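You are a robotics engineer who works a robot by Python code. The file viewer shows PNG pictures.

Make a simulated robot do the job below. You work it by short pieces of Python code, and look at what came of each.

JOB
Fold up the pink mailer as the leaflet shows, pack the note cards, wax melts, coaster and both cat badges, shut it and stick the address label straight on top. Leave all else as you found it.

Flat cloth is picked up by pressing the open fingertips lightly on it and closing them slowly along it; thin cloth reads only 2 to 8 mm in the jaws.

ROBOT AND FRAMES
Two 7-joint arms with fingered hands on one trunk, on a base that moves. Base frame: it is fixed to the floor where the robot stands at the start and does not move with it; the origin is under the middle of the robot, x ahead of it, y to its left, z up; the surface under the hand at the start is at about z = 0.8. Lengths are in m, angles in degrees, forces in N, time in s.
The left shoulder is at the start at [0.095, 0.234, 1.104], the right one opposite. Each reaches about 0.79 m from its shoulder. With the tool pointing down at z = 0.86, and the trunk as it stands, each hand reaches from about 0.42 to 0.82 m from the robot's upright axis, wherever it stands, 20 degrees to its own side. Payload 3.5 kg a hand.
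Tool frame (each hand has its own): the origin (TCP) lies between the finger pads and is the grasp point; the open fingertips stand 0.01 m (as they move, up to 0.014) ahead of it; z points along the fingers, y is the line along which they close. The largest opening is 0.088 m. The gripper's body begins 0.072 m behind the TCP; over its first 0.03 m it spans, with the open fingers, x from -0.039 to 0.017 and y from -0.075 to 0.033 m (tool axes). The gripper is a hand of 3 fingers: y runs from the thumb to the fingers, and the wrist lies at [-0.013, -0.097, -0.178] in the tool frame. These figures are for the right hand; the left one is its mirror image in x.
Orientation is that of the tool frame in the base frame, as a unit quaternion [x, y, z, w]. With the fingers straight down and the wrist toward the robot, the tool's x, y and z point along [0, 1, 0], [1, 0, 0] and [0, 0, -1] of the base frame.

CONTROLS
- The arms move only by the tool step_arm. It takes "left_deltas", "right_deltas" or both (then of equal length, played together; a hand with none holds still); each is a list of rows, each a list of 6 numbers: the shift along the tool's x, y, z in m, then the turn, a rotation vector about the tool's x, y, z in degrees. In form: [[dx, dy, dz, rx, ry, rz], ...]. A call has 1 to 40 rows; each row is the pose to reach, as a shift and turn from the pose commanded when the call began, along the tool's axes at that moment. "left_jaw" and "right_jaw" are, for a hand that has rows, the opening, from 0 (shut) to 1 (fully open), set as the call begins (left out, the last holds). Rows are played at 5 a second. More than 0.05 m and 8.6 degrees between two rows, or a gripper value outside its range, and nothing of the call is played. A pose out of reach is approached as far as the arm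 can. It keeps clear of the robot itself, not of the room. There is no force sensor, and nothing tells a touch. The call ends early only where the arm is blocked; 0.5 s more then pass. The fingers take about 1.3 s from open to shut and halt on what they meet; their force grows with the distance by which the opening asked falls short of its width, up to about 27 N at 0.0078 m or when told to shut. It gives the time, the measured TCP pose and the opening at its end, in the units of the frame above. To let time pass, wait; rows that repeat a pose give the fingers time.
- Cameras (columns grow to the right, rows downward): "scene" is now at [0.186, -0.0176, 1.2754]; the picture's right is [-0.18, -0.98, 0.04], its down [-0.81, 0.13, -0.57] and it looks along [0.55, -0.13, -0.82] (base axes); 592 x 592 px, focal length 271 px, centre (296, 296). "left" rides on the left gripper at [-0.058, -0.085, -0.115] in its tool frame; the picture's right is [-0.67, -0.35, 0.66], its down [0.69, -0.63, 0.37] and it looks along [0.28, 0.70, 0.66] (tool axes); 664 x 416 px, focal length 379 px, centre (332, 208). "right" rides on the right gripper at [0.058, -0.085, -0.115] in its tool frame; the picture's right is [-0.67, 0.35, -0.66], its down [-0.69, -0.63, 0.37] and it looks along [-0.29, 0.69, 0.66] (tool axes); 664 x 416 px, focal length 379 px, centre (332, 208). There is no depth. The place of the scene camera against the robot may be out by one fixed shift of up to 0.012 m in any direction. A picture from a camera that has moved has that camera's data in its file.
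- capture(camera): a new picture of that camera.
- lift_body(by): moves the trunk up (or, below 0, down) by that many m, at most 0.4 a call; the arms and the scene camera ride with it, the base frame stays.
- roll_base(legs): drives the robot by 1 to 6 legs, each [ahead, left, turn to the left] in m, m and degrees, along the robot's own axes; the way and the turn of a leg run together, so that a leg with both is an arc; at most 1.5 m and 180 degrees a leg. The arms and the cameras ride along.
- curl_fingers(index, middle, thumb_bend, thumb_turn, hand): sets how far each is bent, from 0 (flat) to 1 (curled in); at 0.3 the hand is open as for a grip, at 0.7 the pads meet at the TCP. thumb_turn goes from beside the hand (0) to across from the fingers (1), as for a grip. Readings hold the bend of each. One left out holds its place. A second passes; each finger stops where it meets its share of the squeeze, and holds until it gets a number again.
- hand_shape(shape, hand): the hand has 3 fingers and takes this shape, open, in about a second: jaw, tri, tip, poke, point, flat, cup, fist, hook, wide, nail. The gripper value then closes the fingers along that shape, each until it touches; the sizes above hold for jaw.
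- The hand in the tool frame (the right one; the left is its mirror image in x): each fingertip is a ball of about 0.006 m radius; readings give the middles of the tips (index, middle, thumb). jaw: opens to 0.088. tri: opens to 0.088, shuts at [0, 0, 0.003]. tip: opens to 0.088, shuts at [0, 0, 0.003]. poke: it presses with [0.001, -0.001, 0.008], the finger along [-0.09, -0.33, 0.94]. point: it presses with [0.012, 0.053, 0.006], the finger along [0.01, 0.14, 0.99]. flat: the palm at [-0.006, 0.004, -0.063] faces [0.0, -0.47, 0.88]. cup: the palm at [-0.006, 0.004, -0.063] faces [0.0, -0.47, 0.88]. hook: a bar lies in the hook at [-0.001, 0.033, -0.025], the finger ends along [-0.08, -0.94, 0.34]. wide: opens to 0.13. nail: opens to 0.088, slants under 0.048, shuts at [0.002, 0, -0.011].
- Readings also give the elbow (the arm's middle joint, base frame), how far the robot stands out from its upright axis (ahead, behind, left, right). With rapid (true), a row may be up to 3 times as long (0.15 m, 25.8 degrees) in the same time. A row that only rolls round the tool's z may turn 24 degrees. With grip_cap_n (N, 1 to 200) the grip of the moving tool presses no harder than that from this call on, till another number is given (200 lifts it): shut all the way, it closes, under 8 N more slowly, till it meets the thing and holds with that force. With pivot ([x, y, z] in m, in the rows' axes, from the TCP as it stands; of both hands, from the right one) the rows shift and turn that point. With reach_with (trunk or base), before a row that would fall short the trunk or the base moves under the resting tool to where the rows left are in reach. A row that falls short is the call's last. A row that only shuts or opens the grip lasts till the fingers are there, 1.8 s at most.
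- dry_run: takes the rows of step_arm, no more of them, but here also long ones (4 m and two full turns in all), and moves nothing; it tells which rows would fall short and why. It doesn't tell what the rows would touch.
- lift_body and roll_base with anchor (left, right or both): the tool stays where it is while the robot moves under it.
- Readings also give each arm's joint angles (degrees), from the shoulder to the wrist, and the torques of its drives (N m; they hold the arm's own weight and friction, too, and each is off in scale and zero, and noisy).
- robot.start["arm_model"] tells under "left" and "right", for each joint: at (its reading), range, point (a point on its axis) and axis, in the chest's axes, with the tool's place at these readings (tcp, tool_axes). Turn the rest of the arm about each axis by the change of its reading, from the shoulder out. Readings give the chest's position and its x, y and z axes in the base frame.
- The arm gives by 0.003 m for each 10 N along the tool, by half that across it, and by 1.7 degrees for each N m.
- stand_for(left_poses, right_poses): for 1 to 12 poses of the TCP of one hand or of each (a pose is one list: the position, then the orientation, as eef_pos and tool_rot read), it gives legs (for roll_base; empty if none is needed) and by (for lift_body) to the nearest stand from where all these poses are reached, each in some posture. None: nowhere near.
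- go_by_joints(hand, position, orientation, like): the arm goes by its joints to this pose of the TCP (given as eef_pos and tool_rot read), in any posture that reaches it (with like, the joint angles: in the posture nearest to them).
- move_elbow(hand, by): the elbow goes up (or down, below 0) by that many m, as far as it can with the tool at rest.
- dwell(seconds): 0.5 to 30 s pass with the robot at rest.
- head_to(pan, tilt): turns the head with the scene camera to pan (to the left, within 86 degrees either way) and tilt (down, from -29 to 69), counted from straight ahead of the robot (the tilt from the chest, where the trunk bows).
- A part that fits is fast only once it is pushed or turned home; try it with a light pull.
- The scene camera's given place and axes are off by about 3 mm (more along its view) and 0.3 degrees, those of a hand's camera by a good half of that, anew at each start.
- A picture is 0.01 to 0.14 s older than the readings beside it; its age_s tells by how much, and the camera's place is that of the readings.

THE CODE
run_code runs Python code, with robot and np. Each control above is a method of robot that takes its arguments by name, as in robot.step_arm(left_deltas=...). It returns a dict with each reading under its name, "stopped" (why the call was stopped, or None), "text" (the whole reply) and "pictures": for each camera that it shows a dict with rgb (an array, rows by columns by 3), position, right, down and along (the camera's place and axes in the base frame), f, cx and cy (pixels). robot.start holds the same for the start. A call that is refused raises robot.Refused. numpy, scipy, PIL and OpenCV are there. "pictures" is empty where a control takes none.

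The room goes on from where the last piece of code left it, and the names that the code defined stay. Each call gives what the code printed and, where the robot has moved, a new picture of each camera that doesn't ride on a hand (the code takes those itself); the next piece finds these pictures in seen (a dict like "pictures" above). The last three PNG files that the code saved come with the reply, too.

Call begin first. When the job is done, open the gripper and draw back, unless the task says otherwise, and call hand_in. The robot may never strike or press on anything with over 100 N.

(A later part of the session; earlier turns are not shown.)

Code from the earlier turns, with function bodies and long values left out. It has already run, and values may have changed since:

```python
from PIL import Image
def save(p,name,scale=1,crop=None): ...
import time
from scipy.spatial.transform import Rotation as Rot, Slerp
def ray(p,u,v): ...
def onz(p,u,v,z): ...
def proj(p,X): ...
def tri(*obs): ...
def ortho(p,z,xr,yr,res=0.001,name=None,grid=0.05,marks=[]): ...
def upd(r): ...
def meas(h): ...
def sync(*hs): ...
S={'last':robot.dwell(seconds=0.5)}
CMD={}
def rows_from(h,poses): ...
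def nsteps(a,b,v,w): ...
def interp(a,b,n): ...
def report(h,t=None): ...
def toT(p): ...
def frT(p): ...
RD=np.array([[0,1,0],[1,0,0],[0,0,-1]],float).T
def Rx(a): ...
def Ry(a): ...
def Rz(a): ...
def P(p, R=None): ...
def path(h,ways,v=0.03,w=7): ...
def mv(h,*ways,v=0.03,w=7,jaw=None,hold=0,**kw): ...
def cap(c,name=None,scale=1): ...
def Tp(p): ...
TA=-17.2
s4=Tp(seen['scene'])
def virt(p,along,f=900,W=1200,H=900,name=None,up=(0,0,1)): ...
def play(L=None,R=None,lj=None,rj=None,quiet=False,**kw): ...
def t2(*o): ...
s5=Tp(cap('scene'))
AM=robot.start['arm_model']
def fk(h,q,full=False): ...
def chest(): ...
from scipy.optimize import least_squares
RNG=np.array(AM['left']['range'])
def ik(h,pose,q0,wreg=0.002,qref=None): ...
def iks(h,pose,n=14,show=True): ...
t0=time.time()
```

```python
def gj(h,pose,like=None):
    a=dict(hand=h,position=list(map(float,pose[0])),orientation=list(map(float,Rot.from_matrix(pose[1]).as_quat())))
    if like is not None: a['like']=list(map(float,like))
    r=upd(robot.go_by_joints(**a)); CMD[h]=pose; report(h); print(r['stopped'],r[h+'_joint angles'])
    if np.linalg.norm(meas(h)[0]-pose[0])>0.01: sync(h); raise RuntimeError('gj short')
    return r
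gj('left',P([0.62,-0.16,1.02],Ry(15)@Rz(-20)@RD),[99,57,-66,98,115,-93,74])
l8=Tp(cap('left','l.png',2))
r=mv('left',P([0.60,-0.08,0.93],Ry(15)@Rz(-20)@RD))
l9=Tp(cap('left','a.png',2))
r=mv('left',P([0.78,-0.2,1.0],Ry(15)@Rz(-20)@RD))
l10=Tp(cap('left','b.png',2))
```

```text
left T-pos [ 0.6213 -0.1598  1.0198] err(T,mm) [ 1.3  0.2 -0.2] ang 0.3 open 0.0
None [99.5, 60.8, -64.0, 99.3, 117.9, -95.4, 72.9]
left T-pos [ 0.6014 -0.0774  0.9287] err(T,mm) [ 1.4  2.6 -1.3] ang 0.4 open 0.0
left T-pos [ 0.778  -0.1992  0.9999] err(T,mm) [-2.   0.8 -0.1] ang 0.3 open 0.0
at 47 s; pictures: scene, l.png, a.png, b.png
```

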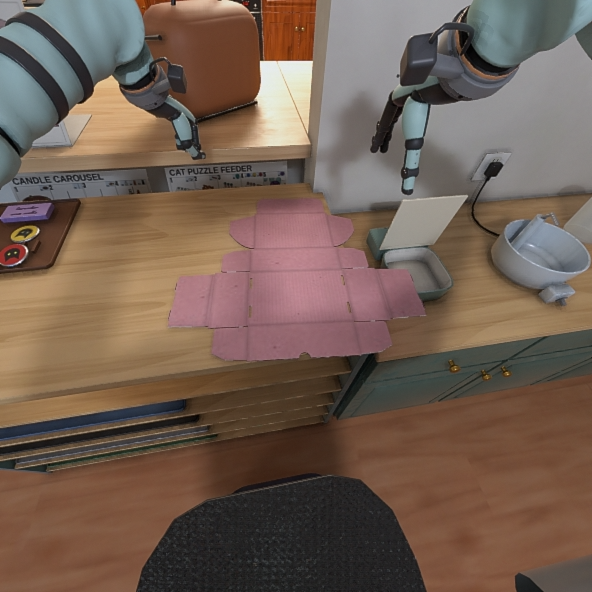

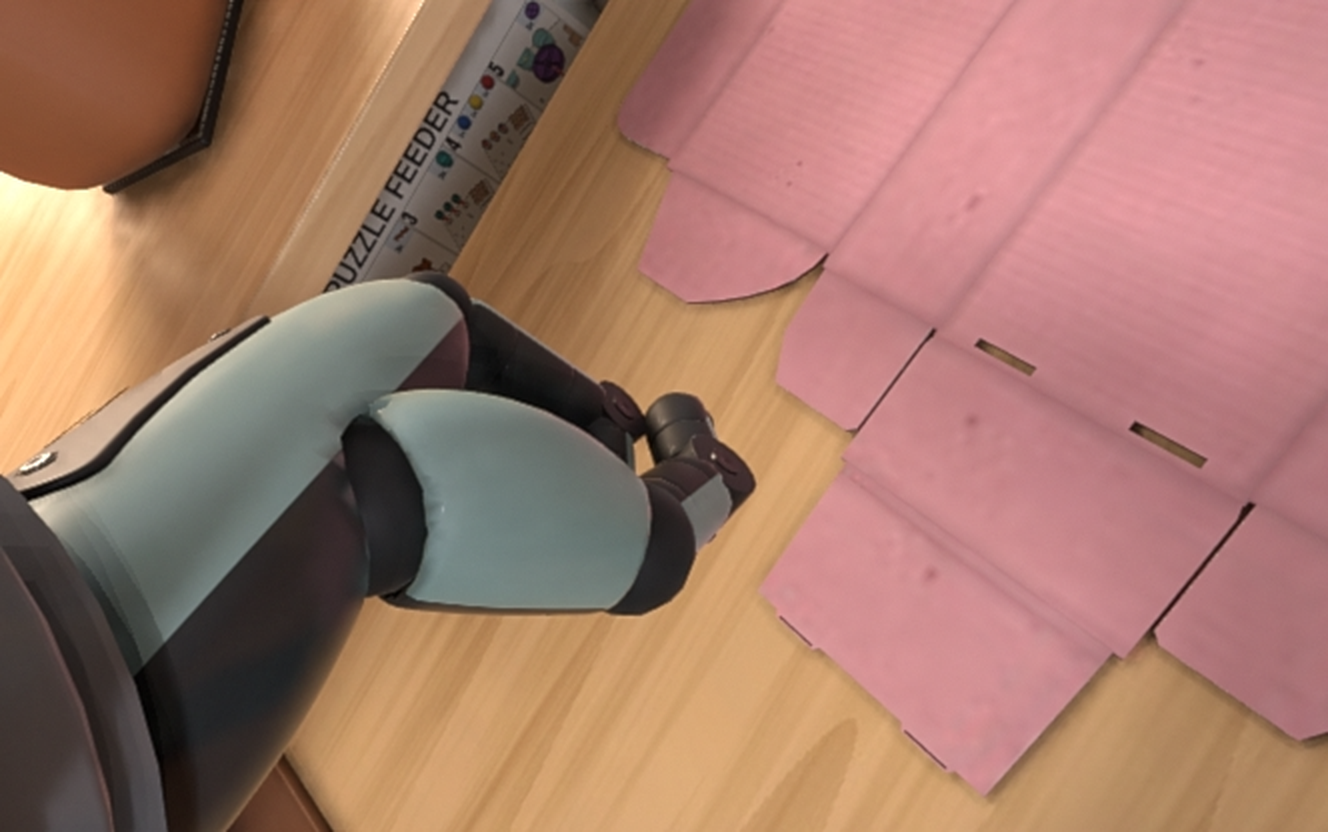

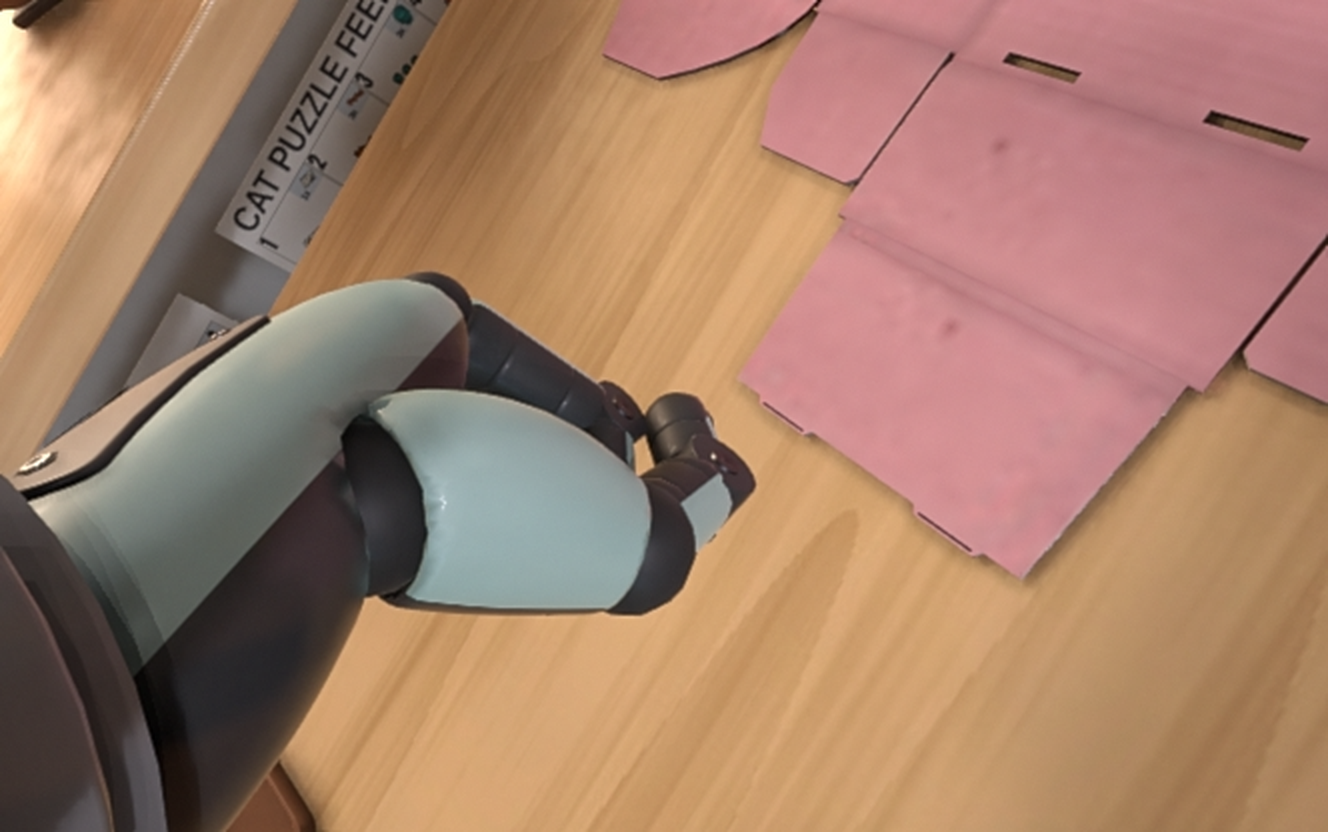

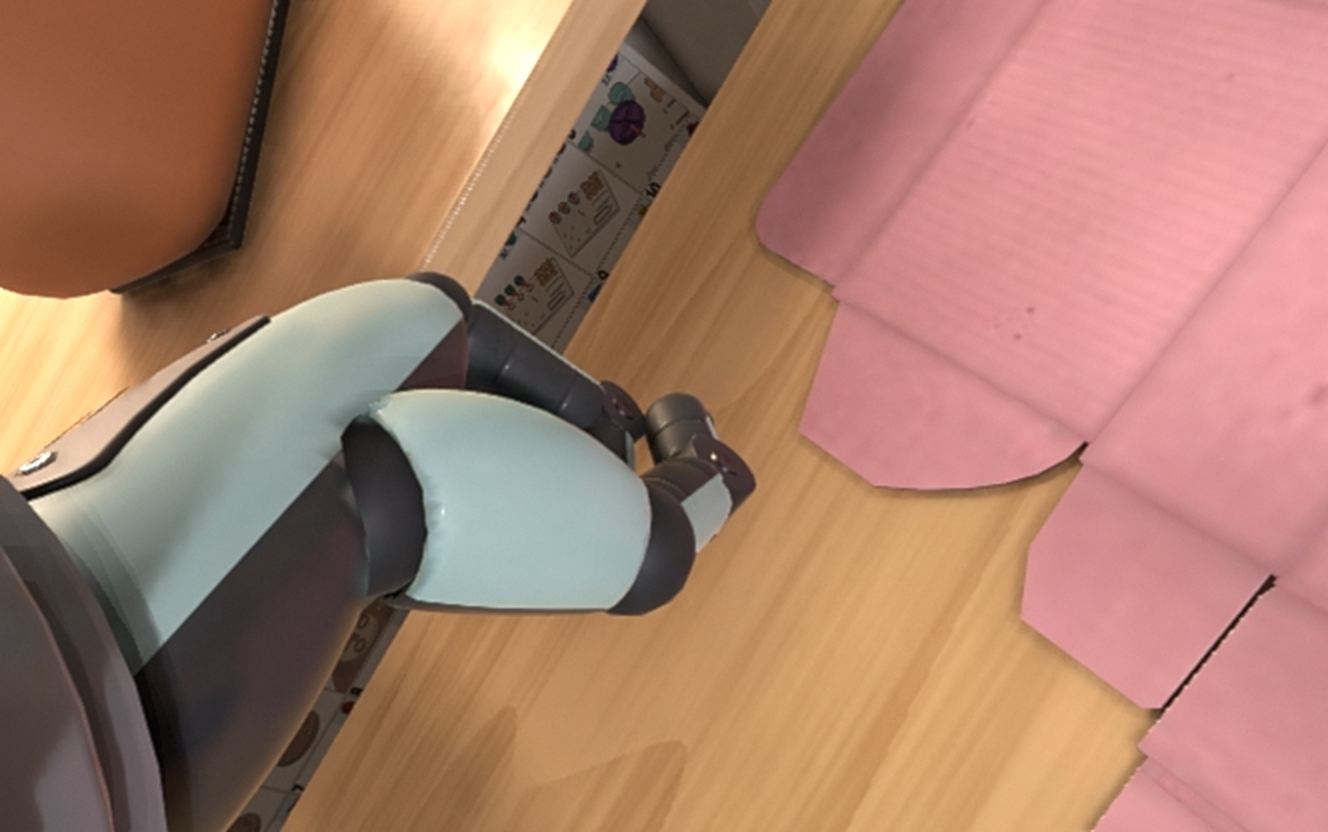

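```python
pts={'inner far tip':[(l8,760,591),(l9,738,378)],
'inner near tip':[(l8,986,796),(l9,1023,577)],
'outer far top':[(l8,842,458),(l9,838,214),(l10,1139,747)],
'outer near top':[(l8,1123,658),(l9,1203,393)],
'base far-left':[(l8,934,330),(l9,953,54),(l10,1273,577)],
'ear far corner':[(l8,776,383),(l9,762,146),(l10,1021,620)],
'wing corner a':[(l8,638,270),(l9,603,55),(l10,799,432)],
'wing corner b':[(l8,688,302),(l9,659,78),(l10,874,486)],
'lid hinge left':[(l8,828,255),(l10,1086,443)],
'lid front left':[(l8,667,168),(l10,833,296)],
'slot1 a':[(l8,981,339),(l9,1011,53)],
'slot1 b':[(l8,1031,376),(l9,1075,83)],
'slot2 a':[(l8,1136,421),(l9,1212,111)],
'slot2 b':[(l8,1202,468),(l9,1302,150)],
'wood':[(l8,856,718),(l9,857,510),(l10,686,742)][:2]}
for k,v in pts.items(): print(k,t2(*v))
ortho(l8,0.798,(0.48,1.0),(-0.55,-0.05),0.0005,'a.png',0.05)
```

```text
inner far tip (array([ 0.6896, -0.1238,  0.801 ]), [array([-0.3,  0. ]), array([ 0.3, -0. ])])
inner near tip (array([ 0.5639, -0.1116,  0.8018]), [array([-0.3, -0.1]), array([0.4, 0.1])])
outer far top (array([ 0.6898, -0.2014,  0.7992]), [array([ 0.2, -0.5]), array([ 0.7, -0.2]), array([-1.1,  0.8])])
outer near top (array([ 0.5495, -0.1873,  0.7966]), [array([0.2, 0.1]), array([-0.2, -0. ])])
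base far-left (array([ 0.6834, -0.2771,  0.7988]), [array([ 0.6, -0. ]), array([-0.2, -0.3]), array([-0.6,  0.2])])
ear far corner (array([ 0.7422, -0.2186,  0.7987]), [array([ 0.6, -0.1]), array([-0.4, -0.1]), array([-0.4,  0.2])])
wing corner a (array([ 0.8648, -0.24  ,  0.7988]), [array([ 0.6, -0. ]), array([-0.2, -0.2]), array([-0.6,  0.2])])
wing corner b (array([ 0.8197, -0.2359,  0.7986]), [array([0.3, 0. ]), array([-0.3, -0. ]), array([-0., -0.])])
lid hinge left (array([ 0.7555, -0.2923,  0.7993]), [array([ 0.3, -0.4]), array([-0.5,  0.5])])
lid front left (array([ 0.8845, -0.3053,  0.8029]), [array([ 0.5, -0.7]), array([-0.6,  0.8])])
slot1 a (array([ 0.662 , -0.2817,  0.7987]), [array([0.2, 0. ]), array([-0.3,  0. ])])
slot1 b (array([ 0.6342, -0.2749,  0.7987]), [array([0.2, 0. ]), array([-0.3,  0. ])])
slot2 a (array([ 0.5894, -0.2749,  0.7981]), [array([0., 0.]), array([-0.1,  0. ])])
slot2 b (array([ 0.561 , -0.2678,  0.7986]), [array([-0.1, -0. ]), array([0.1, 0. ])])
wood (array([ 0.6216, -0.1027,  0.7964]), [array([0., 0.]), array([-0.,  0.])])
at 47 s; pictures: a.png
```

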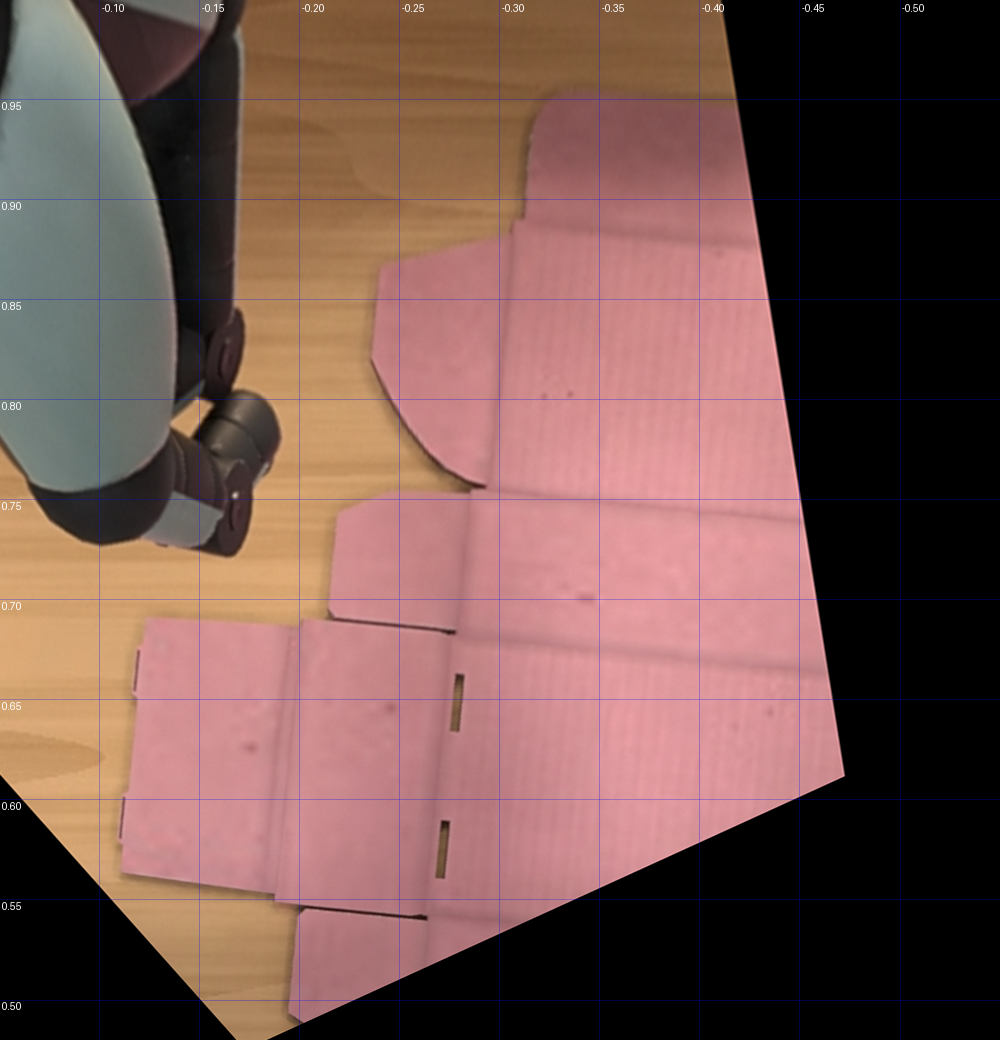

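```python
cor=[((0.7007,-0.1204),(0.6896,-0.1238,0.801)),((0.5705,-0.1085),(0.5639,-0.1116,0.8018)),((0.6951,-0.2779),(0.6834,-0.2771,0.7987)),((0.5495,-0.2632),(0.541,-0.264,0.7987)),((0.7546,-0.2177),(0.7422,-0.2186,0.7987)),((0.8806,-0.2387),(0.8648,-0.24,0.7987)),((0.7686,-0.2933),(0.7555,-0.2923,0.7987)),((0.6594,-0.2786),(0.648,-0.2783,0.7987)),((0.5838,-0.2709),(0.5752,-0.2713,0.7987))]
obs=[(s5,proj(s5,[*a,0.8]),np.array(b)) for a,b in cor]
def corr(p,x):
    q=dict(p); M=np.array([p['right'],p['down'],p['along']]).T@Rot.from_rotvec(x[3:]).as_matrix()
    q['right'],q['down'],q['along']=M.T; q['position']=p['position']+x[:3]; return q
def f(x): return np.r_[np.concatenate([(proj(corr(p,x),X)-uv)/0.5 for p,uv,X in obs]),x[:3]/0.008,x[3:]/0.004]
sol=least_squares(f,np.zeros(6));SC=sol.x;print(SC,np.round(f(SC)*0.5,1))
def scene(name=None,scale=2,crop=None):
    p=corr(Tp(cap('scene')),SC)
    if name: save(p,name,scale,crop)
    return p
s5c=corr(s5,SC)
def orthoB(p,c,ang,z,ur,vr,res,name,grid=0.02):
    q=dict(p);M=Rz(ang).T
    q['position']=M@(p['position']-np.array([c[0],c[1],0]))
    for k in('right','down','along'): q[k]=M@p[k]
    return ortho(q,z,ur,vr,res,name,grid)
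orthoB(s5c,(0.6017,-0.3775),-5.5,0.7987,(-0.17,0.37),(-0.29,0.29),0.0005,'a.png')
orthoB(l8,(0.6017,-0.3775),-5.5,0.7987,(-0.17,0.37),(-0.1,0.29),0.0005,'b.png')
for X in [(0.7955,0.235,0.818),(0.8725,0.243,0.8137),(0.8164,0.4126,0.817)]: print(proj(corr(s4,SC),X))
```

```text
[-0.0007 -0.0005 -0.0099 -0.0038 -0.0016  0.004 ] [-0.1 -0.3 -0.3 -1.1 -0.3  0.3  0.6  0.4 -0.1  0.2  0.1  0.2 -0.3  0.1  0.   0.5  0.3  0.1 -0.  -0.  -0.6 -0.5 -0.2  0.5]
[202.6693 268.8262]
[206.5595 251.2863]
[136.0096 264.1856]
at 47 s; pictures: a.png, b.png
```

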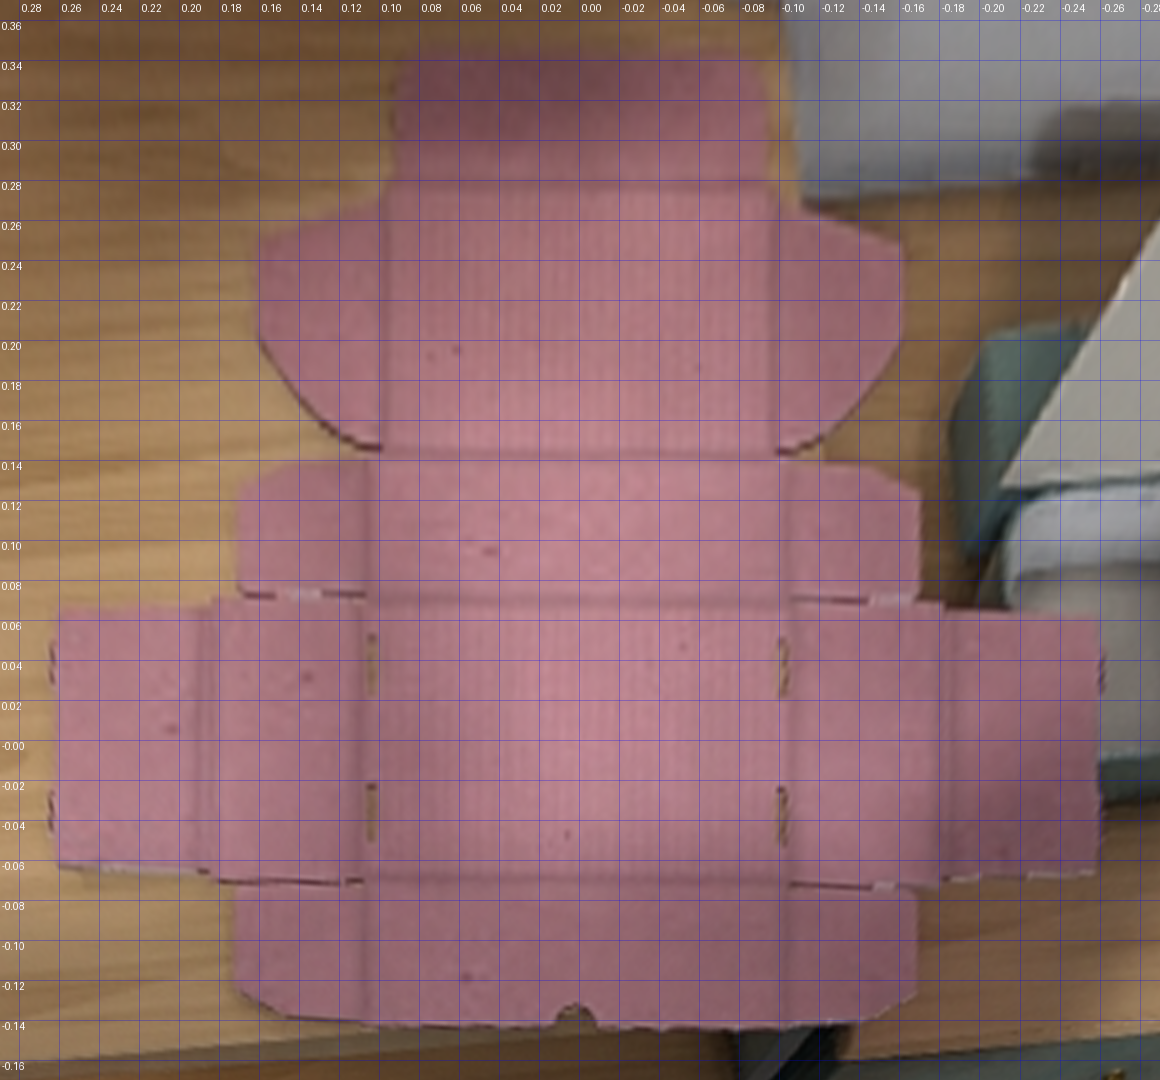

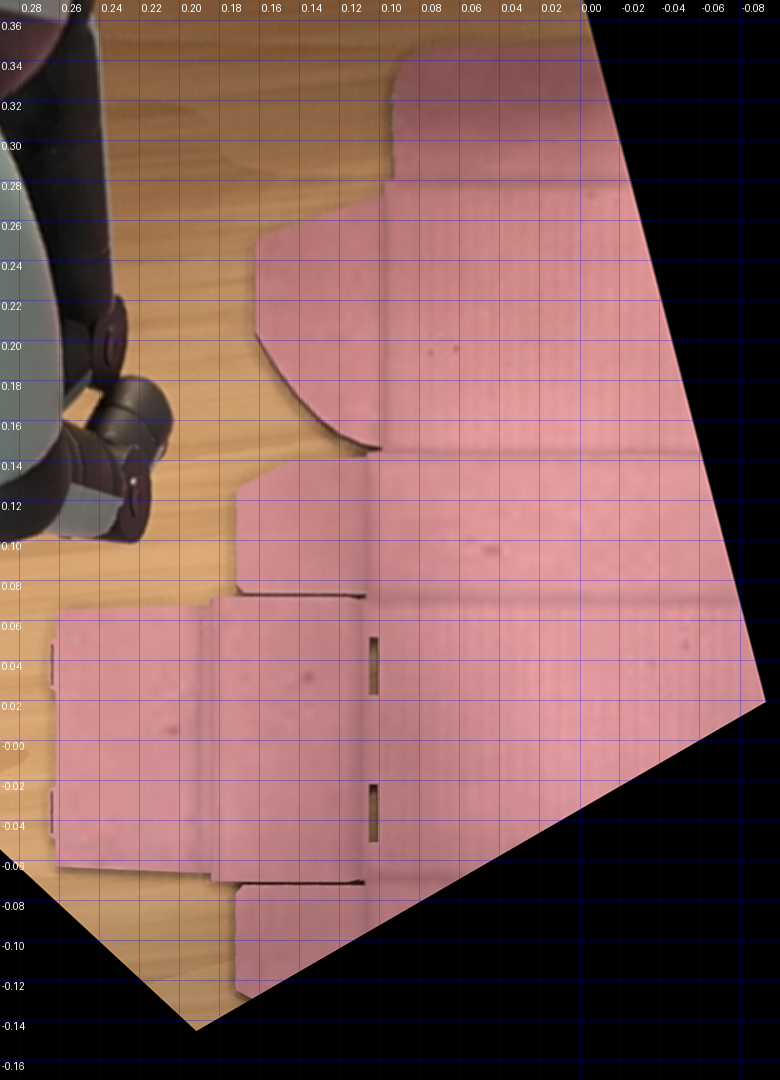

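```python
def basepos():
    b=S['last']['robot x, y, heading']; return np.r_[toT([b[0],b[1],0])[:2],b[2]-TA]
def goto(x,y,a=0,**kw):
    b=basepos(); d=Rz(b[2]).T@np.array([x-b[0],y-b[1],0])
    r=upd(robot.roll_base(legs=[[float(d[0]),float(d[1]),float(a-b[2])]],**kw)); sync(); print('base',basepos(),r['stopped']); return r
def shape(h,s): 
    r=upd(robot.hand_shape(shape=s,hand=h)); return r
def tips(h):
    p,R=meas(h); return np.array([toT(p+R@np.array(t)) for t in S['last'][h+'_fingertips']])
def Q(h): return S['last'][h+'_joint angles']
mv('left',P([0.62,-0.16,1.0],Rz(-45)@RD))
shape('left','jaw')
goto(0.0,-0.22)
mv('right',P([0.50,-0.58,1.09],Rz(30)@RD))
print(Q('left'),Q('right'))
for ps in [P([0.6017,-0.376,0.81],Rz(-95.5)@RD),P([0.555,-0.12,0.81],Rz(-90)@RD),P([0.6017,-0.376,0.81],Rz(-65)@RD)]:
    iks('left',ps);print()
```

```text
left T-pos [ 0.6192 -0.1603  0.9986] err(T,mm) [-0.8 -0.3 -1.4] ang 0.3 open 0.0
base [-0.0024 -0.2207  0.1   ] None
NOTE: ['right hand out of reach, approached as far as the arm can: row 4 (row 4: joint 7 at its end (1 is at the shoulder); short by 0.022 m and 4.0 degrees)']
right T-pos [ 0.4993 -0.5059  1.0906] err(T,mm) [-0.7 74.1  0.6] ang 14.1 open 0.0876
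Traceback (most recent call last):
  File "code20", line 15, in <module>
    mv('right',P([0.50,-0.58,1.09],Rz(30)@RD))
    ~~^^^^^^^^^^^^^^^^^^^^^^^^^^^^^^^^^^^^^^^^
  File "code5", line 55, in mv
    return play(L=ps,lj=jaw,**kw) if h=='left' else play(R=ps,rj=jaw,**kw)
                                                    ~~~~^^^^^^^^^^^^^^^^^^
  File "code11", line 25, in play
    raise RuntimeError('move ended short: %s %s'%(r['stopped'],big))
RuntimeError: move ended short: None ['right']
at 53 s; pictures: scene
```

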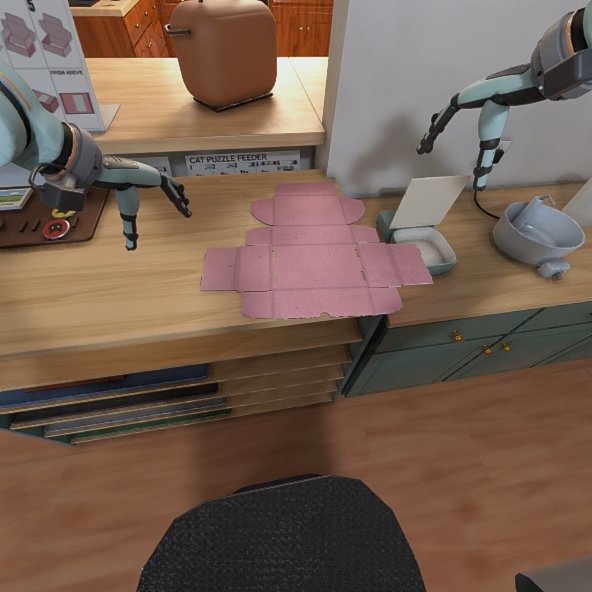

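```python
ps=P([0.50,-0.56,1.05],Rz(40)@RD)
o=iks('right',ps)
print('left'); 
for ps2 in [P([0.6017,-0.376,0.81],Rz(-95.5)@RD),P([0.555,-0.12,0.81],Rz(-90)@RD),P([0.6017,-0.376,0.81],Rz(-65)@RD)]:
    print(ik('left',ps2,Q('left')))
```

```text
{'q': array([ 51.,  86., -11., 103., 129., -94.,  20.]), 'ep': np.float64(0.0), 'ea': np.float64(0.0), 'margin': 35, 'elbow': array([ 0.199, -0.742,  1.104])}
   {'q': array([134.,   5., 116., 105.,  54., 125.,  20.]), 'ep': np.float64(0.0), 'ea': np.float64(0.0), 'margin': 28, 'elbow': array([ 0.345, -0.36 ,  1.249])}
   {'q': array([ 66.,  97., -36., 104., -91.,  78., 146.]), 'ep': np.float64(0.0), 'ea': np.float64(0.0), 'margin': 26, 'elbow': array([ 0.178, -0.743,  1.159])}
   {'q': array([-17., 126.,  29.,  98., -55.,  56., 136.]), 'ep': np.float64(0.0), 'ea': np.float64(0.0), 'margin': 21, 'elbow': array([ 0.156, -0.701,  1.255])}
   {'q': array([-32., 122.,  48.,  97., 147., -61.,  -7.]), 'ep': np.float64(0.0), 'ea': np.float64(0.0), 'margin': 17, 'elbow': array([ 0.158, -0.713,  1.232])}
left
{'q': array([ 95.,  -5., -66.,  11., 132., -71., -53.]), 'ep': np.float64(15.1), 'ea': np.float64(4.1), 'margin': 9, 'elbow': array([ 0.351, -0.132,  1.046])}
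{'q': array([ 62.,  38., -38.,  77., 114., -91., -26.]), 'ep': np.float64(0.0), 'ea': np.float64(0.0), 'margin': 50, 'elbow': array([0.328, 0.133, 0.958])}
{'q': array([ 88.,   2., -59.,  36.,  94., -59.,  -6.]), 'ep': np.float64(0.0), 'ea': np.float64(0.0), 'margin': 25, 'elbow': array([ 0.364, -0.087,  1.021])}
at 53 s; pictures: none, as the robot has not moved
```

```python
gj('right',P([0.52,-0.50,1.08],Rz(40)@RD),[51,86,-11,103,129,-94,20])
Rr=Rz(45)@RD
mv('right',P([0.6017,-0.376,0.90],Rr),P([0.6017,-0.376,0.822],Rr),v=0.02)
print(tips('right'),Q('right'))
def probe(h,start,d,n,step=0.001,R=None):
    for k in range(n):
        p=np.array(start)+np.array(d)*step*k
        mv(h,P(p,R),quiet=True,hold=1)
        r=S['last']
        print(p.round(4),'err',np.round((toT(meas(h)[0])-p)*1000,1),'tipz',tips(h)[:,2],r[h+'_bend'],r[h+'_joint torques'][:5])
probe('right',[0.6017,-0.376,0.814],[0,0,-1],6,0.0015,Rr)
```

```text
right T-pos [ 0.5199 -0.5     1.0801] err(T,mm) [-0.1 -0.   0.1] ang 0.2 open 0.0878
None [70.7, 80.8, -25.0, 102.9, 128.0, -97.4, 31.4]
right T-pos [ 0.6026 -0.3758  0.8223] err(T,mm) [0.9 0.2 0.3] ang 0.4 open 0.0878
[[ 0.6341 -0.3377  0.8205]
 [ 0.6443 -0.347   0.8191]
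 [ 0.5668 -0.4109  0.8213]] [58.2, 46.8, -37.8, 89.0, 86.4, -74.4, 17.1]
[ 0.6017 -0.376   0.814 ] err [ 0.4 -2.2  0.3] tipz [0.8125 0.8111 0.8133] [0.3, 0.3, 0.3, 0.97] [12.05, 5.96, 4.73, 1.93, 0.0]
[ 0.6017 -0.376   0.8125] err [ 1.2 -0.9  0.7] tipz [0.8114 0.81   0.8122] [0.3, 0.3, 0.3, 0.97] [11.67, 6.56, 5.03, 2.14, 0.01]
[ 0.6017 -0.376   0.811 ] err [-1.   0.5  2.2] tipz [0.8116 0.8103 0.8119] [0.3, 0.3, 0.3, 0.97] [10.8, 5.61, 4.26, 1.69, 0.04]
[ 0.6017 -0.376   0.8095] err [-1.   0.6  3.4] tipz [0.8115 0.8102 0.8114] [0.3, 0.3, 0.3, 0.97] [9.53, 5.27, 3.67, 1.73, -0.01]
[ 0.6017 -0.376   0.808 ] err [-0.1  0.2  3.5] tipz [0.8103 0.809  0.8098] [0.3, 0.3, 0.3, 0.97] [8.19, 4.5, 2.14, 1.09, 0.12]
[ 0.6017 -0.376   0.8065] err [0.2 0.3 4.7] tipz [0.8102 0.809  0.8092] [0.3, 0.3, 0.3, 0.97] [6.93, 4.46, 1.12, 0.41, 0.06]
at 65 s; pictures: scene
```

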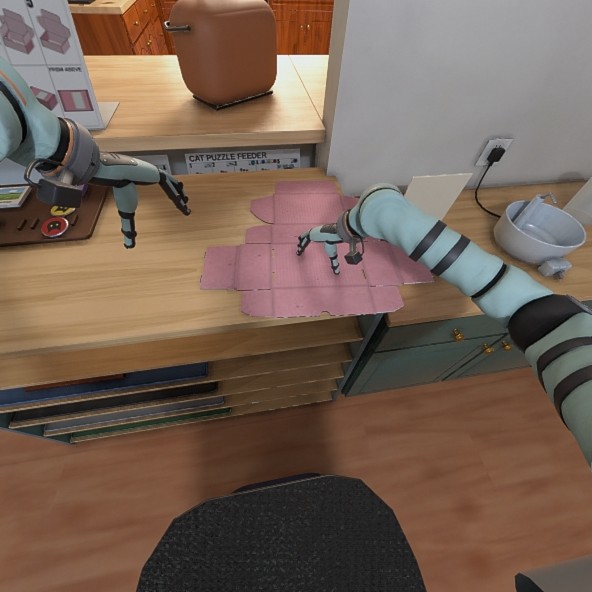

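```python
mv('right',P([0.6017,-0.376,0.8085],Rr))
mv('left',P([0.52,0.08,1.0],Rz(-45)@RD))
mv('right',P([0.59,-0.30,0.8085],Rz(48)@RD),v=0.01)
upd(robot.head_to(pan=0,tilt=45))
s=scene()
ortho(s,0.7987,(0.35,1.05),(-0.65,0.2),0.0008,'a.png',0.05)
```

```text
right T-pos [ 0.6019 -0.3758  0.8115] err(T,mm) [0.2 0.2 3. ] ang 0.8 open 0.088
left T-pos [0.5223 0.0798 1.0017] err(T,mm) [ 2.3 -0.2  1.7] ang 0.2 open 0.0852
right T-pos [ 0.5899 -0.2991  0.8118] err(T,mm) [-0.1  0.9  3.3] ang 0.8 open 0.088
at 72 s; pictures: scene, a.png
```

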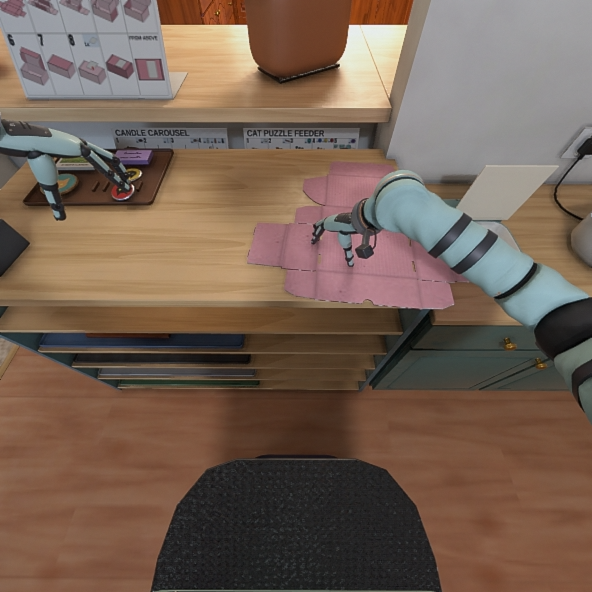

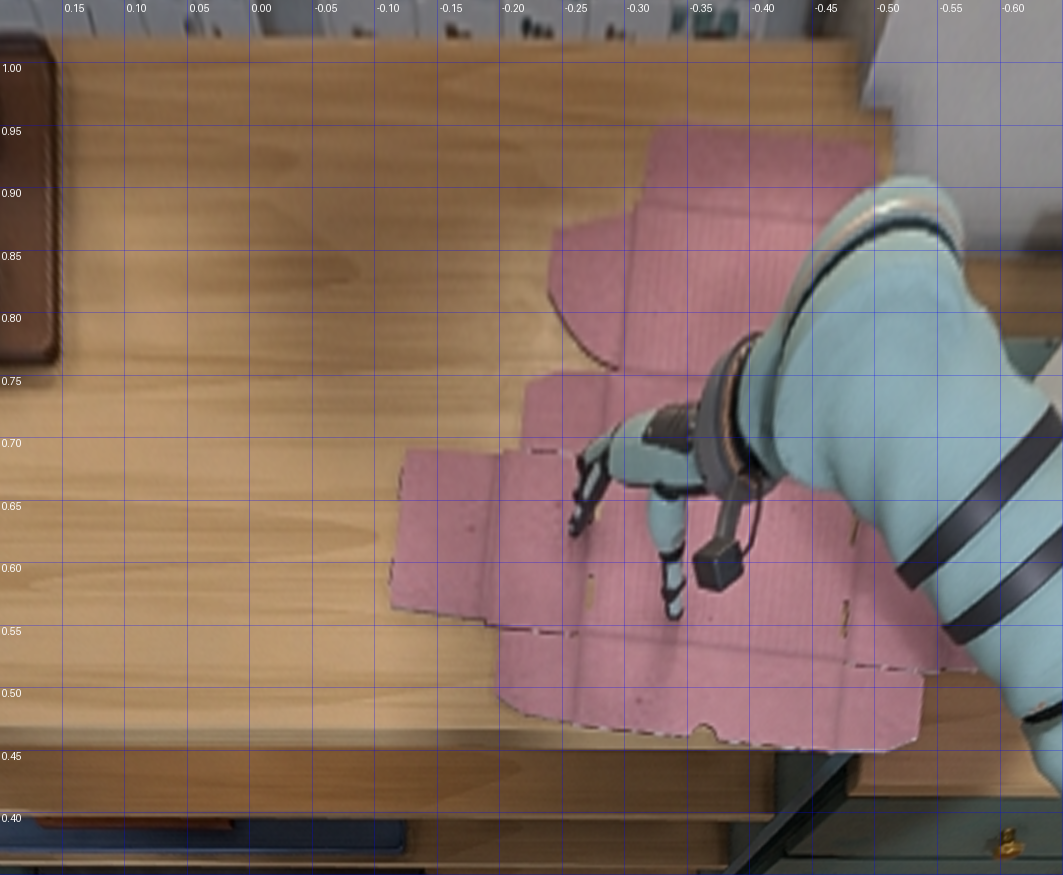

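```python
shape('left','fist')
mv('left',P([0.56,-0.12,0.90],Rz(-55)@Ry(-5)@RD))
l11=Tp(cap('left','l.png',2))
tp=tips('right');print(tp,[proj(l11,t)*2 for t in tp])
```

```text
left T-pos [ 0.5626 -0.1228  0.9035] err(T,mm) [ 2.6 -2.8  3.5] ang 0.4 open 0.0
[[ 0.6197 -0.2583  0.81  ]
 [ 0.6313 -0.2671  0.809 ]
 [ 0.5566 -0.3351  0.8095]] [array([790.2069, 316.5046]), array([770.3468, 308.6895]), array([938.3721, 108.0761])]
at 75 s; pictures: scene, l.png
```

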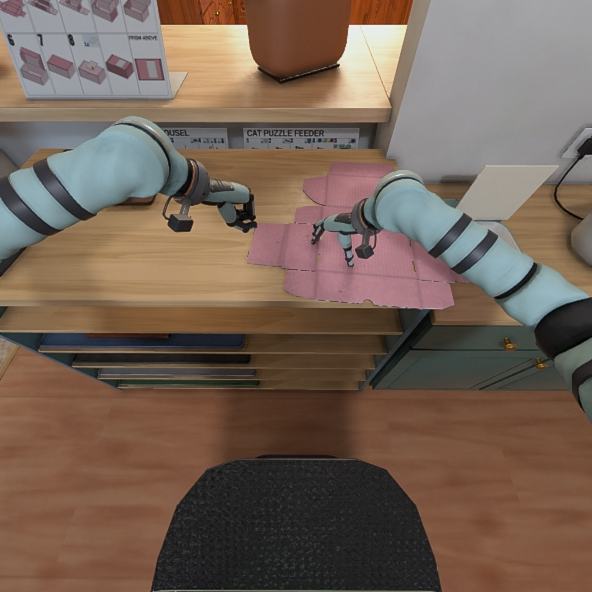

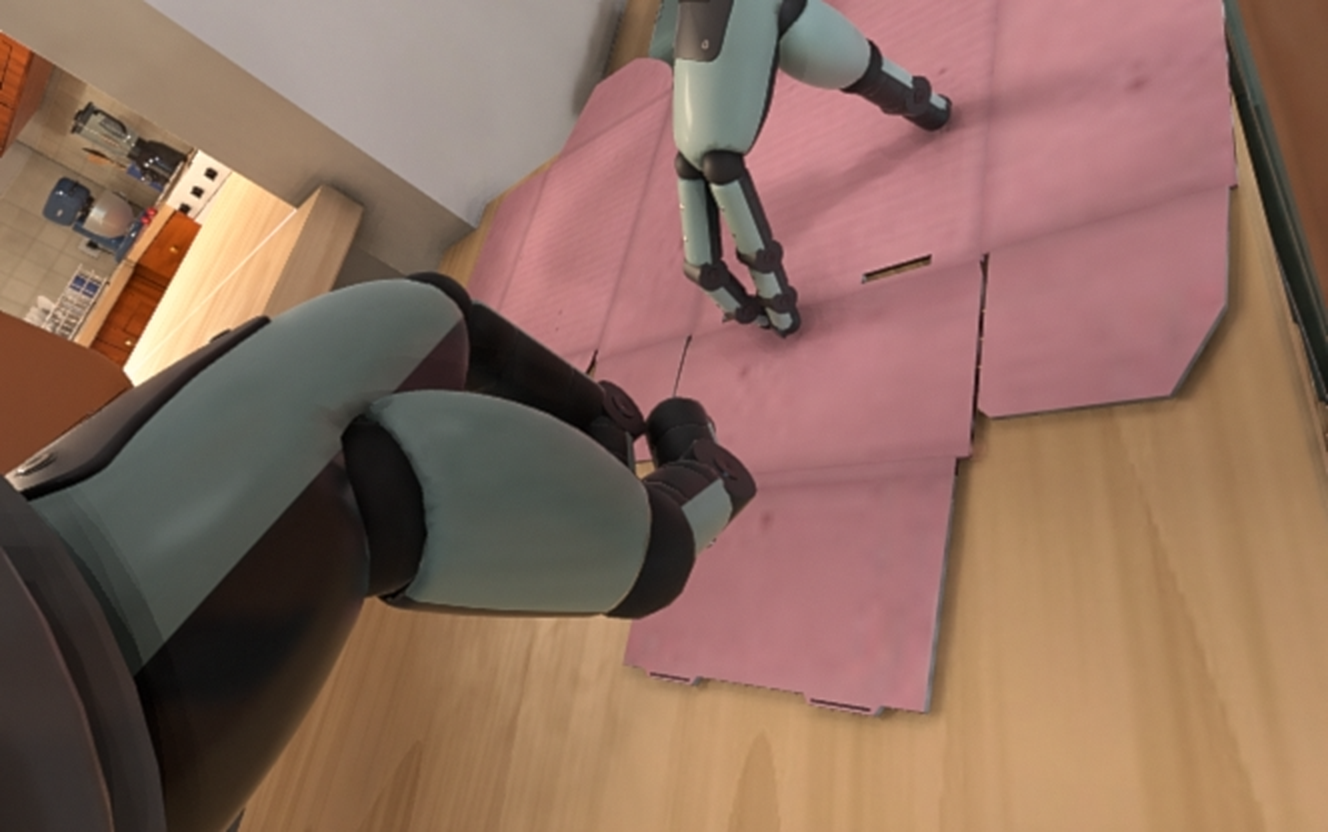

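```python
mv('right',P([0.59,-0.30,0.86],Rz(48)@RD))
ims=[]
for sh in ['flat','point','hook','poke','nail','cup']:
    r=shape('right',sh); print(sh,r['right_bend'],r['right_fingertips'])
    p=Tp(cap('left')); v=virt(p,np.array([0.6,-0.29,0.89])-p['position'],600,400,400); ims.append(v['rgb'])
Image.fromarray(np.vstack([np.hstack(ims[:3]),np.hstack(ims[3:])])).save('a.png')
```

```text
right T-pos [ 0.591  -0.3004  0.8612] err(T,mm) [ 1.  -0.4  1.2] ang 0.3 open 0.088
flat [0.01, 0.02, 0.32, 0.09] [[0.0091, 0.0797, -0.0192], [-0.0093, 0.0872, -0.0136], [0.0399, 0.0433, -0.0383]]
point [0.26, 0.97, 0.98, 0.59] [[0.012, 0.056, -0.0026], [-0.0076, -0.0056, -0.0441], [0.0153, 0.0299, -0.0235]]
hook [0.59, 0.51, 0.75, 0.15] [[0.0059, 0.0286, -0.0141], [-0.0087, 0.032, -0.008], [0.0408, 0.0425, -0.036]]
poke [0.67, 0.89, 1.0, 0.95] [[0.0022, 0.005, 0.004], [-0.0078, -0.0029, -0.0338], [0.0093, 0.0012, -0.033]]
nail [0.32, 0.93, 0.32, 0.98] [[0.0005, 0.0476, 0.0013], [-0.0082, -0.0035, -0.0384], [0.0005, -0.0475, 0.0015]]
cup [0.0, 0.02, 0.76, 0.35] [[0.0159, 0.0807, -0.0195], [-0.0082, 0.0868, -0.0137], [0.0475, 0.0307, -0.0275]]
at 83 s; pictures: scene, a.png
```

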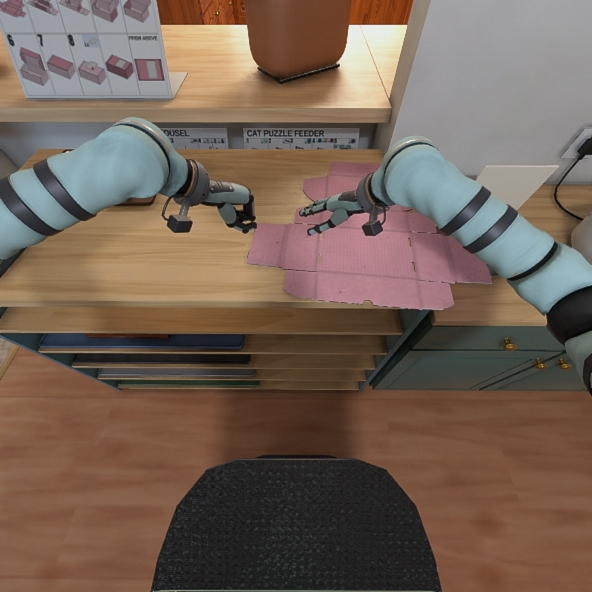

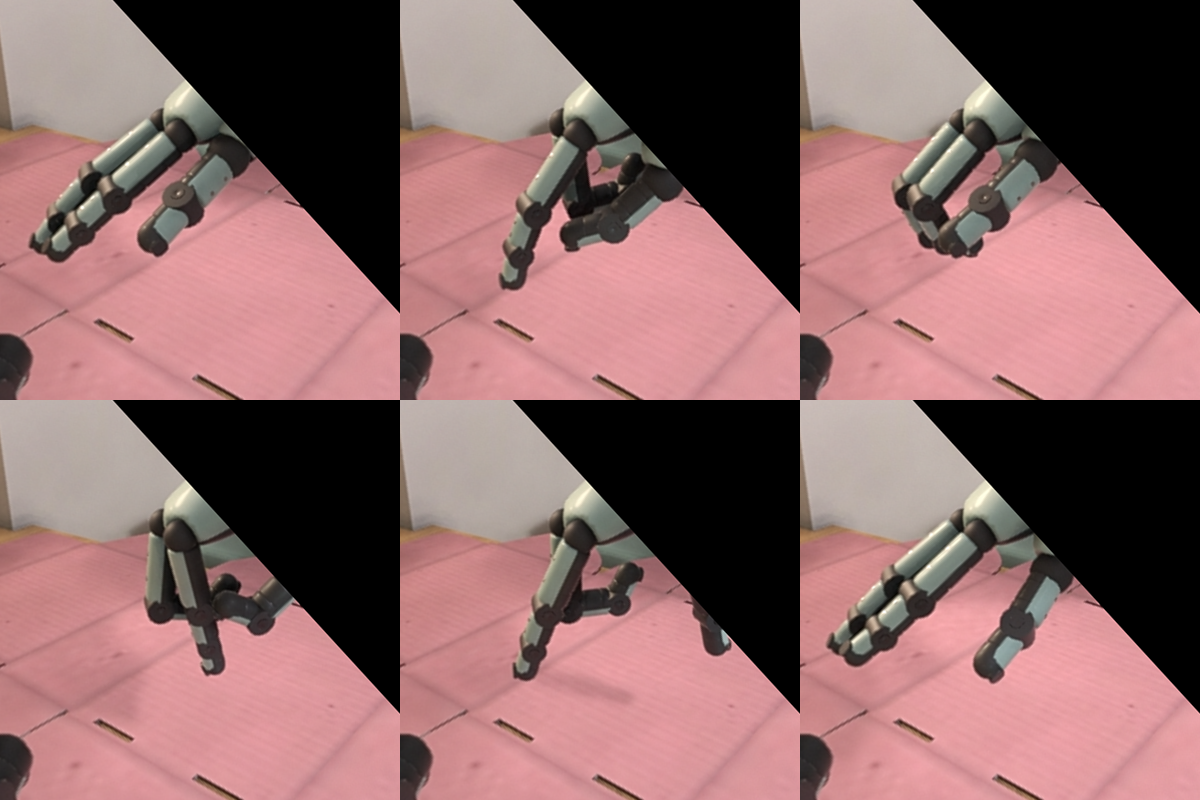

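```python
def tipv(h,i): return np.array(S['last'][h+'_fingertips'][i])
def PT(X,R,t): return P(np.array(X,float)-R@t,R)
shape('right','flat'); shape('left','flat')
mv('left',P([0.52,0.05,0.95],Rz(-50)@RD))
tR=tipv('right',1)
Rr=Rz(50)@RD
X0=np.array([0.65,-0.38,0.0])
mv('right',PT(X0+[0,0,0.85],Rr,tR),PT(X0+[0,0,0.815],Rr,tR),v=0.02)
def probeT(h,X,d,n,step,R,t,stop=None):
    for k in range(n):
        p=np.array(X)+np.array(d)*step*k
        mv(h,PT(p,R,t),quiet=True,hold=1)
        r=S['last']; e=(toT(meas(h)[0]-CMD[h][0]))*1000
        print(p.round(4),'err',np.round(e,1),'tipz',tips(h)[:,2],r[h+'_bend'],r[h+'_joint torques'][:4])
probeT('right',X0+[0,0,0.811],[0,0,-1],7,0.002,Rr,tR)
```

```text
left T-pos [0.5212 0.0506 0.9509] err(T,mm) [1.2 0.6 0.9] ang 0.0 open 0.0805
right T-pos [ 0.5848 -0.4422  0.7977] err(T,mm) [-0.9  0.2 -0.5] ang 0.2 open 0.0807
[ 0.65  -0.38   0.811] err [-0.2 -0.4 -0.4] tipz [0.8151 0.8107 0.8341] [0.0, 0.0, 0.7, 0.0] [11.48, 7.39, 4.84, 2.2]
[ 0.65  -0.38   0.809] err [-0.5  0.8 -0.5] tipz [0.813  0.8086 0.832 ] [0.0, 0.0, 0.7, 0.0] [10.72, 7.54, 5.01, 2.03]
[ 0.65  -0.38   0.807] err [-0.2  1.  -0.7] tipz [0.8109 0.8069 0.8299] [0.0, 0.0, 0.7, 0.0] [10.28, 7.64, 4.63, 2.0]
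[ 0.65  -0.38   0.805] err [-0.   1.6  1.1] tipz [0.8114 0.8056 0.8301] [0.0, 0.0, 0.7, 0.0] [9.0, 7.18, 3.68, 1.7]
[ 0.65  -0.38   0.803] err [ 1.3 -0.3  0.3] tipz [0.8084 0.8075 0.8272] [0.0, 0.0, 0.7, 0.0] [10.49, 7.84, 3.97, 1.86]
[ 0.65  -0.38   0.801] err [0.4 0.  2. ] tipz [0.8083 0.8075 0.827 ] [0.0, 0.0, 0.7, 0.0] [8.43, 7.59, 3.38, 1.28]
[ 0.65  -0.38   0.799] err [-0.4  0.6  3.8] tipz [0.809  0.8064 0.8272] [0.0, 0.0, 0.7, 0.0] [7.28, 6.58, 2.03, 1.14]
at 95 s; pictures: scene
```

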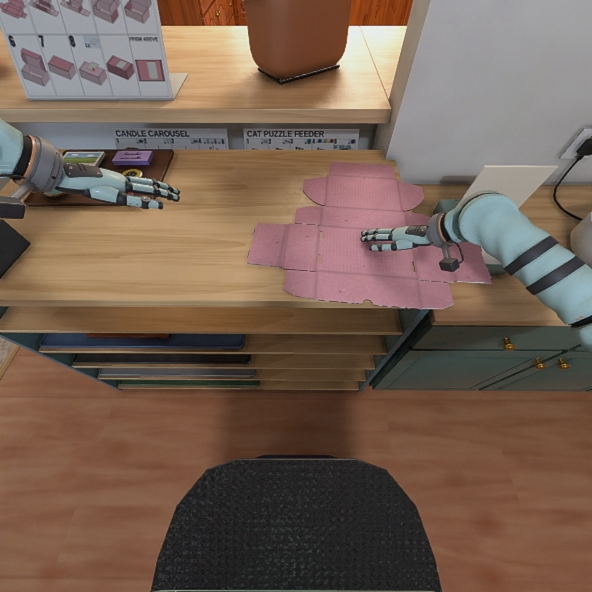

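```python
mv('right',PT([0.64,-0.32,0.7995],Rr,tR),v=0.008)
s=scene()
ortho(s,0.7987,(0.35,1.05),(-0.65,0.2),0.0008,'a.png',0.05)
```

```text
right T-pos [ 0.5773 -0.3823  0.7875] err(T,mm) [1.5 0.1 4.8] ang 1.7 open 0.0
at 97 s; pictures: scene, a.png
```

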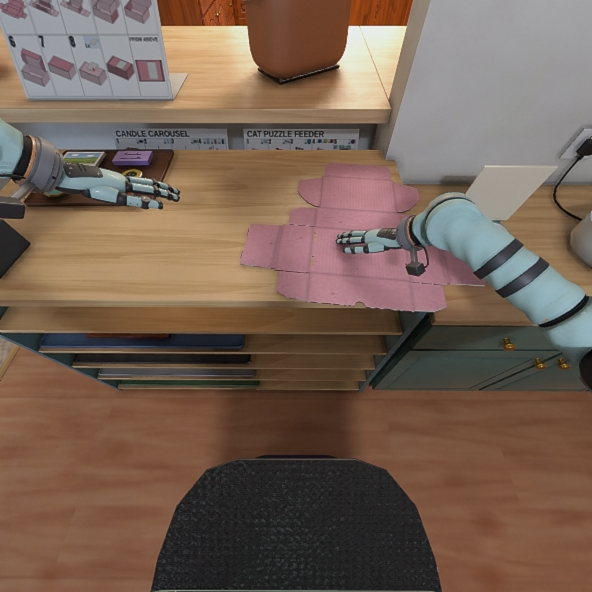

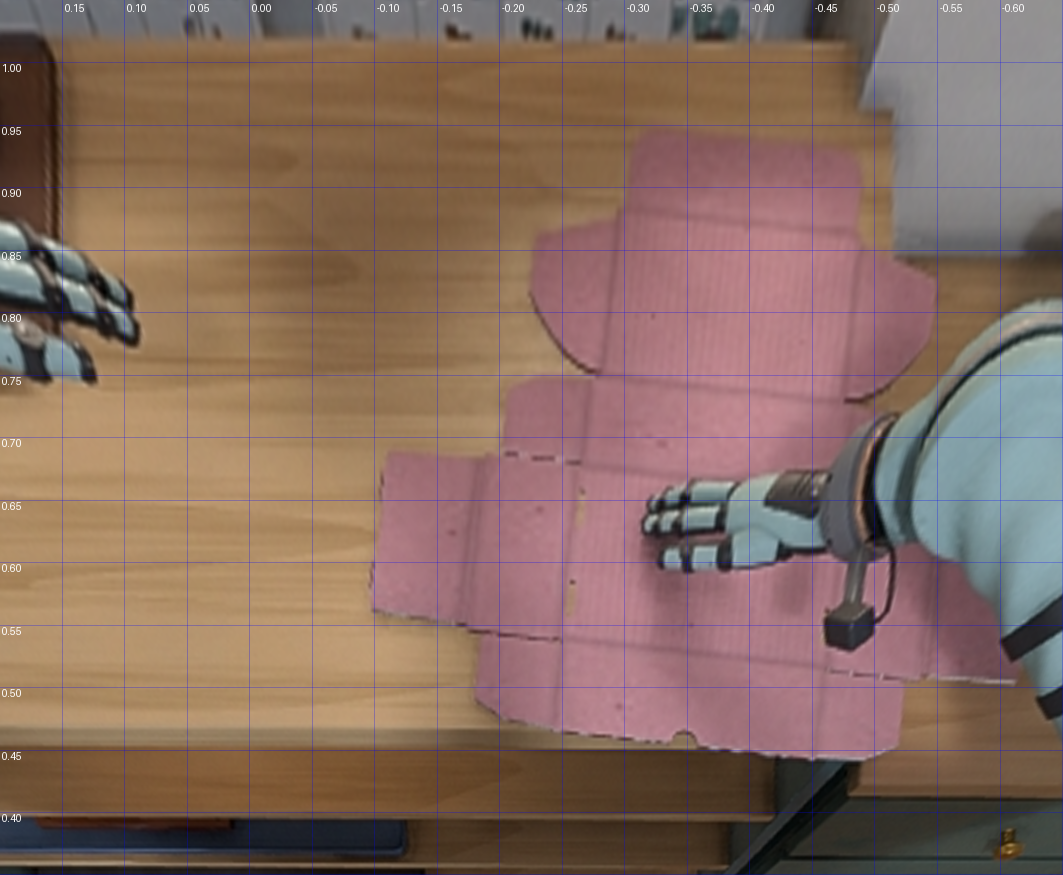

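```python
mv('right',PT([0.64,-0.32,0.825],Rr,tR),v=0.01)
Rr=Rz(50)@Ry(-14)@RD
mv('right',PT([0.645,-0.37,0.825],Rr,tR),v=0.02)
probeT('right',[0.645,-0.37,0.809],[0,0,-1],5,0.002,Rr,tR)
mv('right',PT([0.635,-0.31,0.800],Rr,tR),v=0.008)
s=scene()
ortho(s,0.7987,(0.35,1.05),(-0.65,0.2),0.0008,'a.png',0.05)
```

```text
right T-pos [ 0.5751 -0.3833  0.8091] err(T,mm) [-0.7 -0.9  0.9] ang 0.1 open 0.0
right T-pos [ 0.5873 -0.4275  0.787 ] err(T,mm) [ 2.2 -0.2 -0.1] ang 0.4 open 0.0
[ 0.645 -0.37   0.809] err [ 1.7  0.7 -0.2] tipz [0.8087 0.8071 0.8198] [0.0, 0.0, 0.7, 0.0] [9.51, 7.9, 4.47, 2.88]
[ 0.645 -0.37   0.807] err [ 1.3 -0.1  1.1] tipz [0.808  0.8086 0.8191] [0.0, 0.0, 0.7, 0.0] [10.31, 7.27, 4.42, 2.7]
[ 0.645 -0.37   0.805] err [ 1.4 -1.3  1.5] tipz [0.8078 0.807  0.8175] [0.01, 0.0, 0.7, 0.0] [8.87, 7.7, 3.99, 2.34]
[ 0.645 -0.37   0.803] err [0.3 2.  2. ] tipz [0.8071 0.807  0.8163] [0.0, 0.0, 0.7, 0.0] [7.41, 7.23, 2.99, 2.0]
[ 0.645 -0.37   0.801] err [0.1 0.4 3.8] tipz [0.8082 0.8075 0.816 ] [0.0, 0.0, 0.7, 0.0] [6.94, 6.85, 2.38, 1.69]
right T-pos [ 0.5755 -0.3675  0.7663] err(T,mm) [ 0.5 -0.3  4.2] ang 1.3 open 0.0001
at 106 s; pictures: scene, a.png
```

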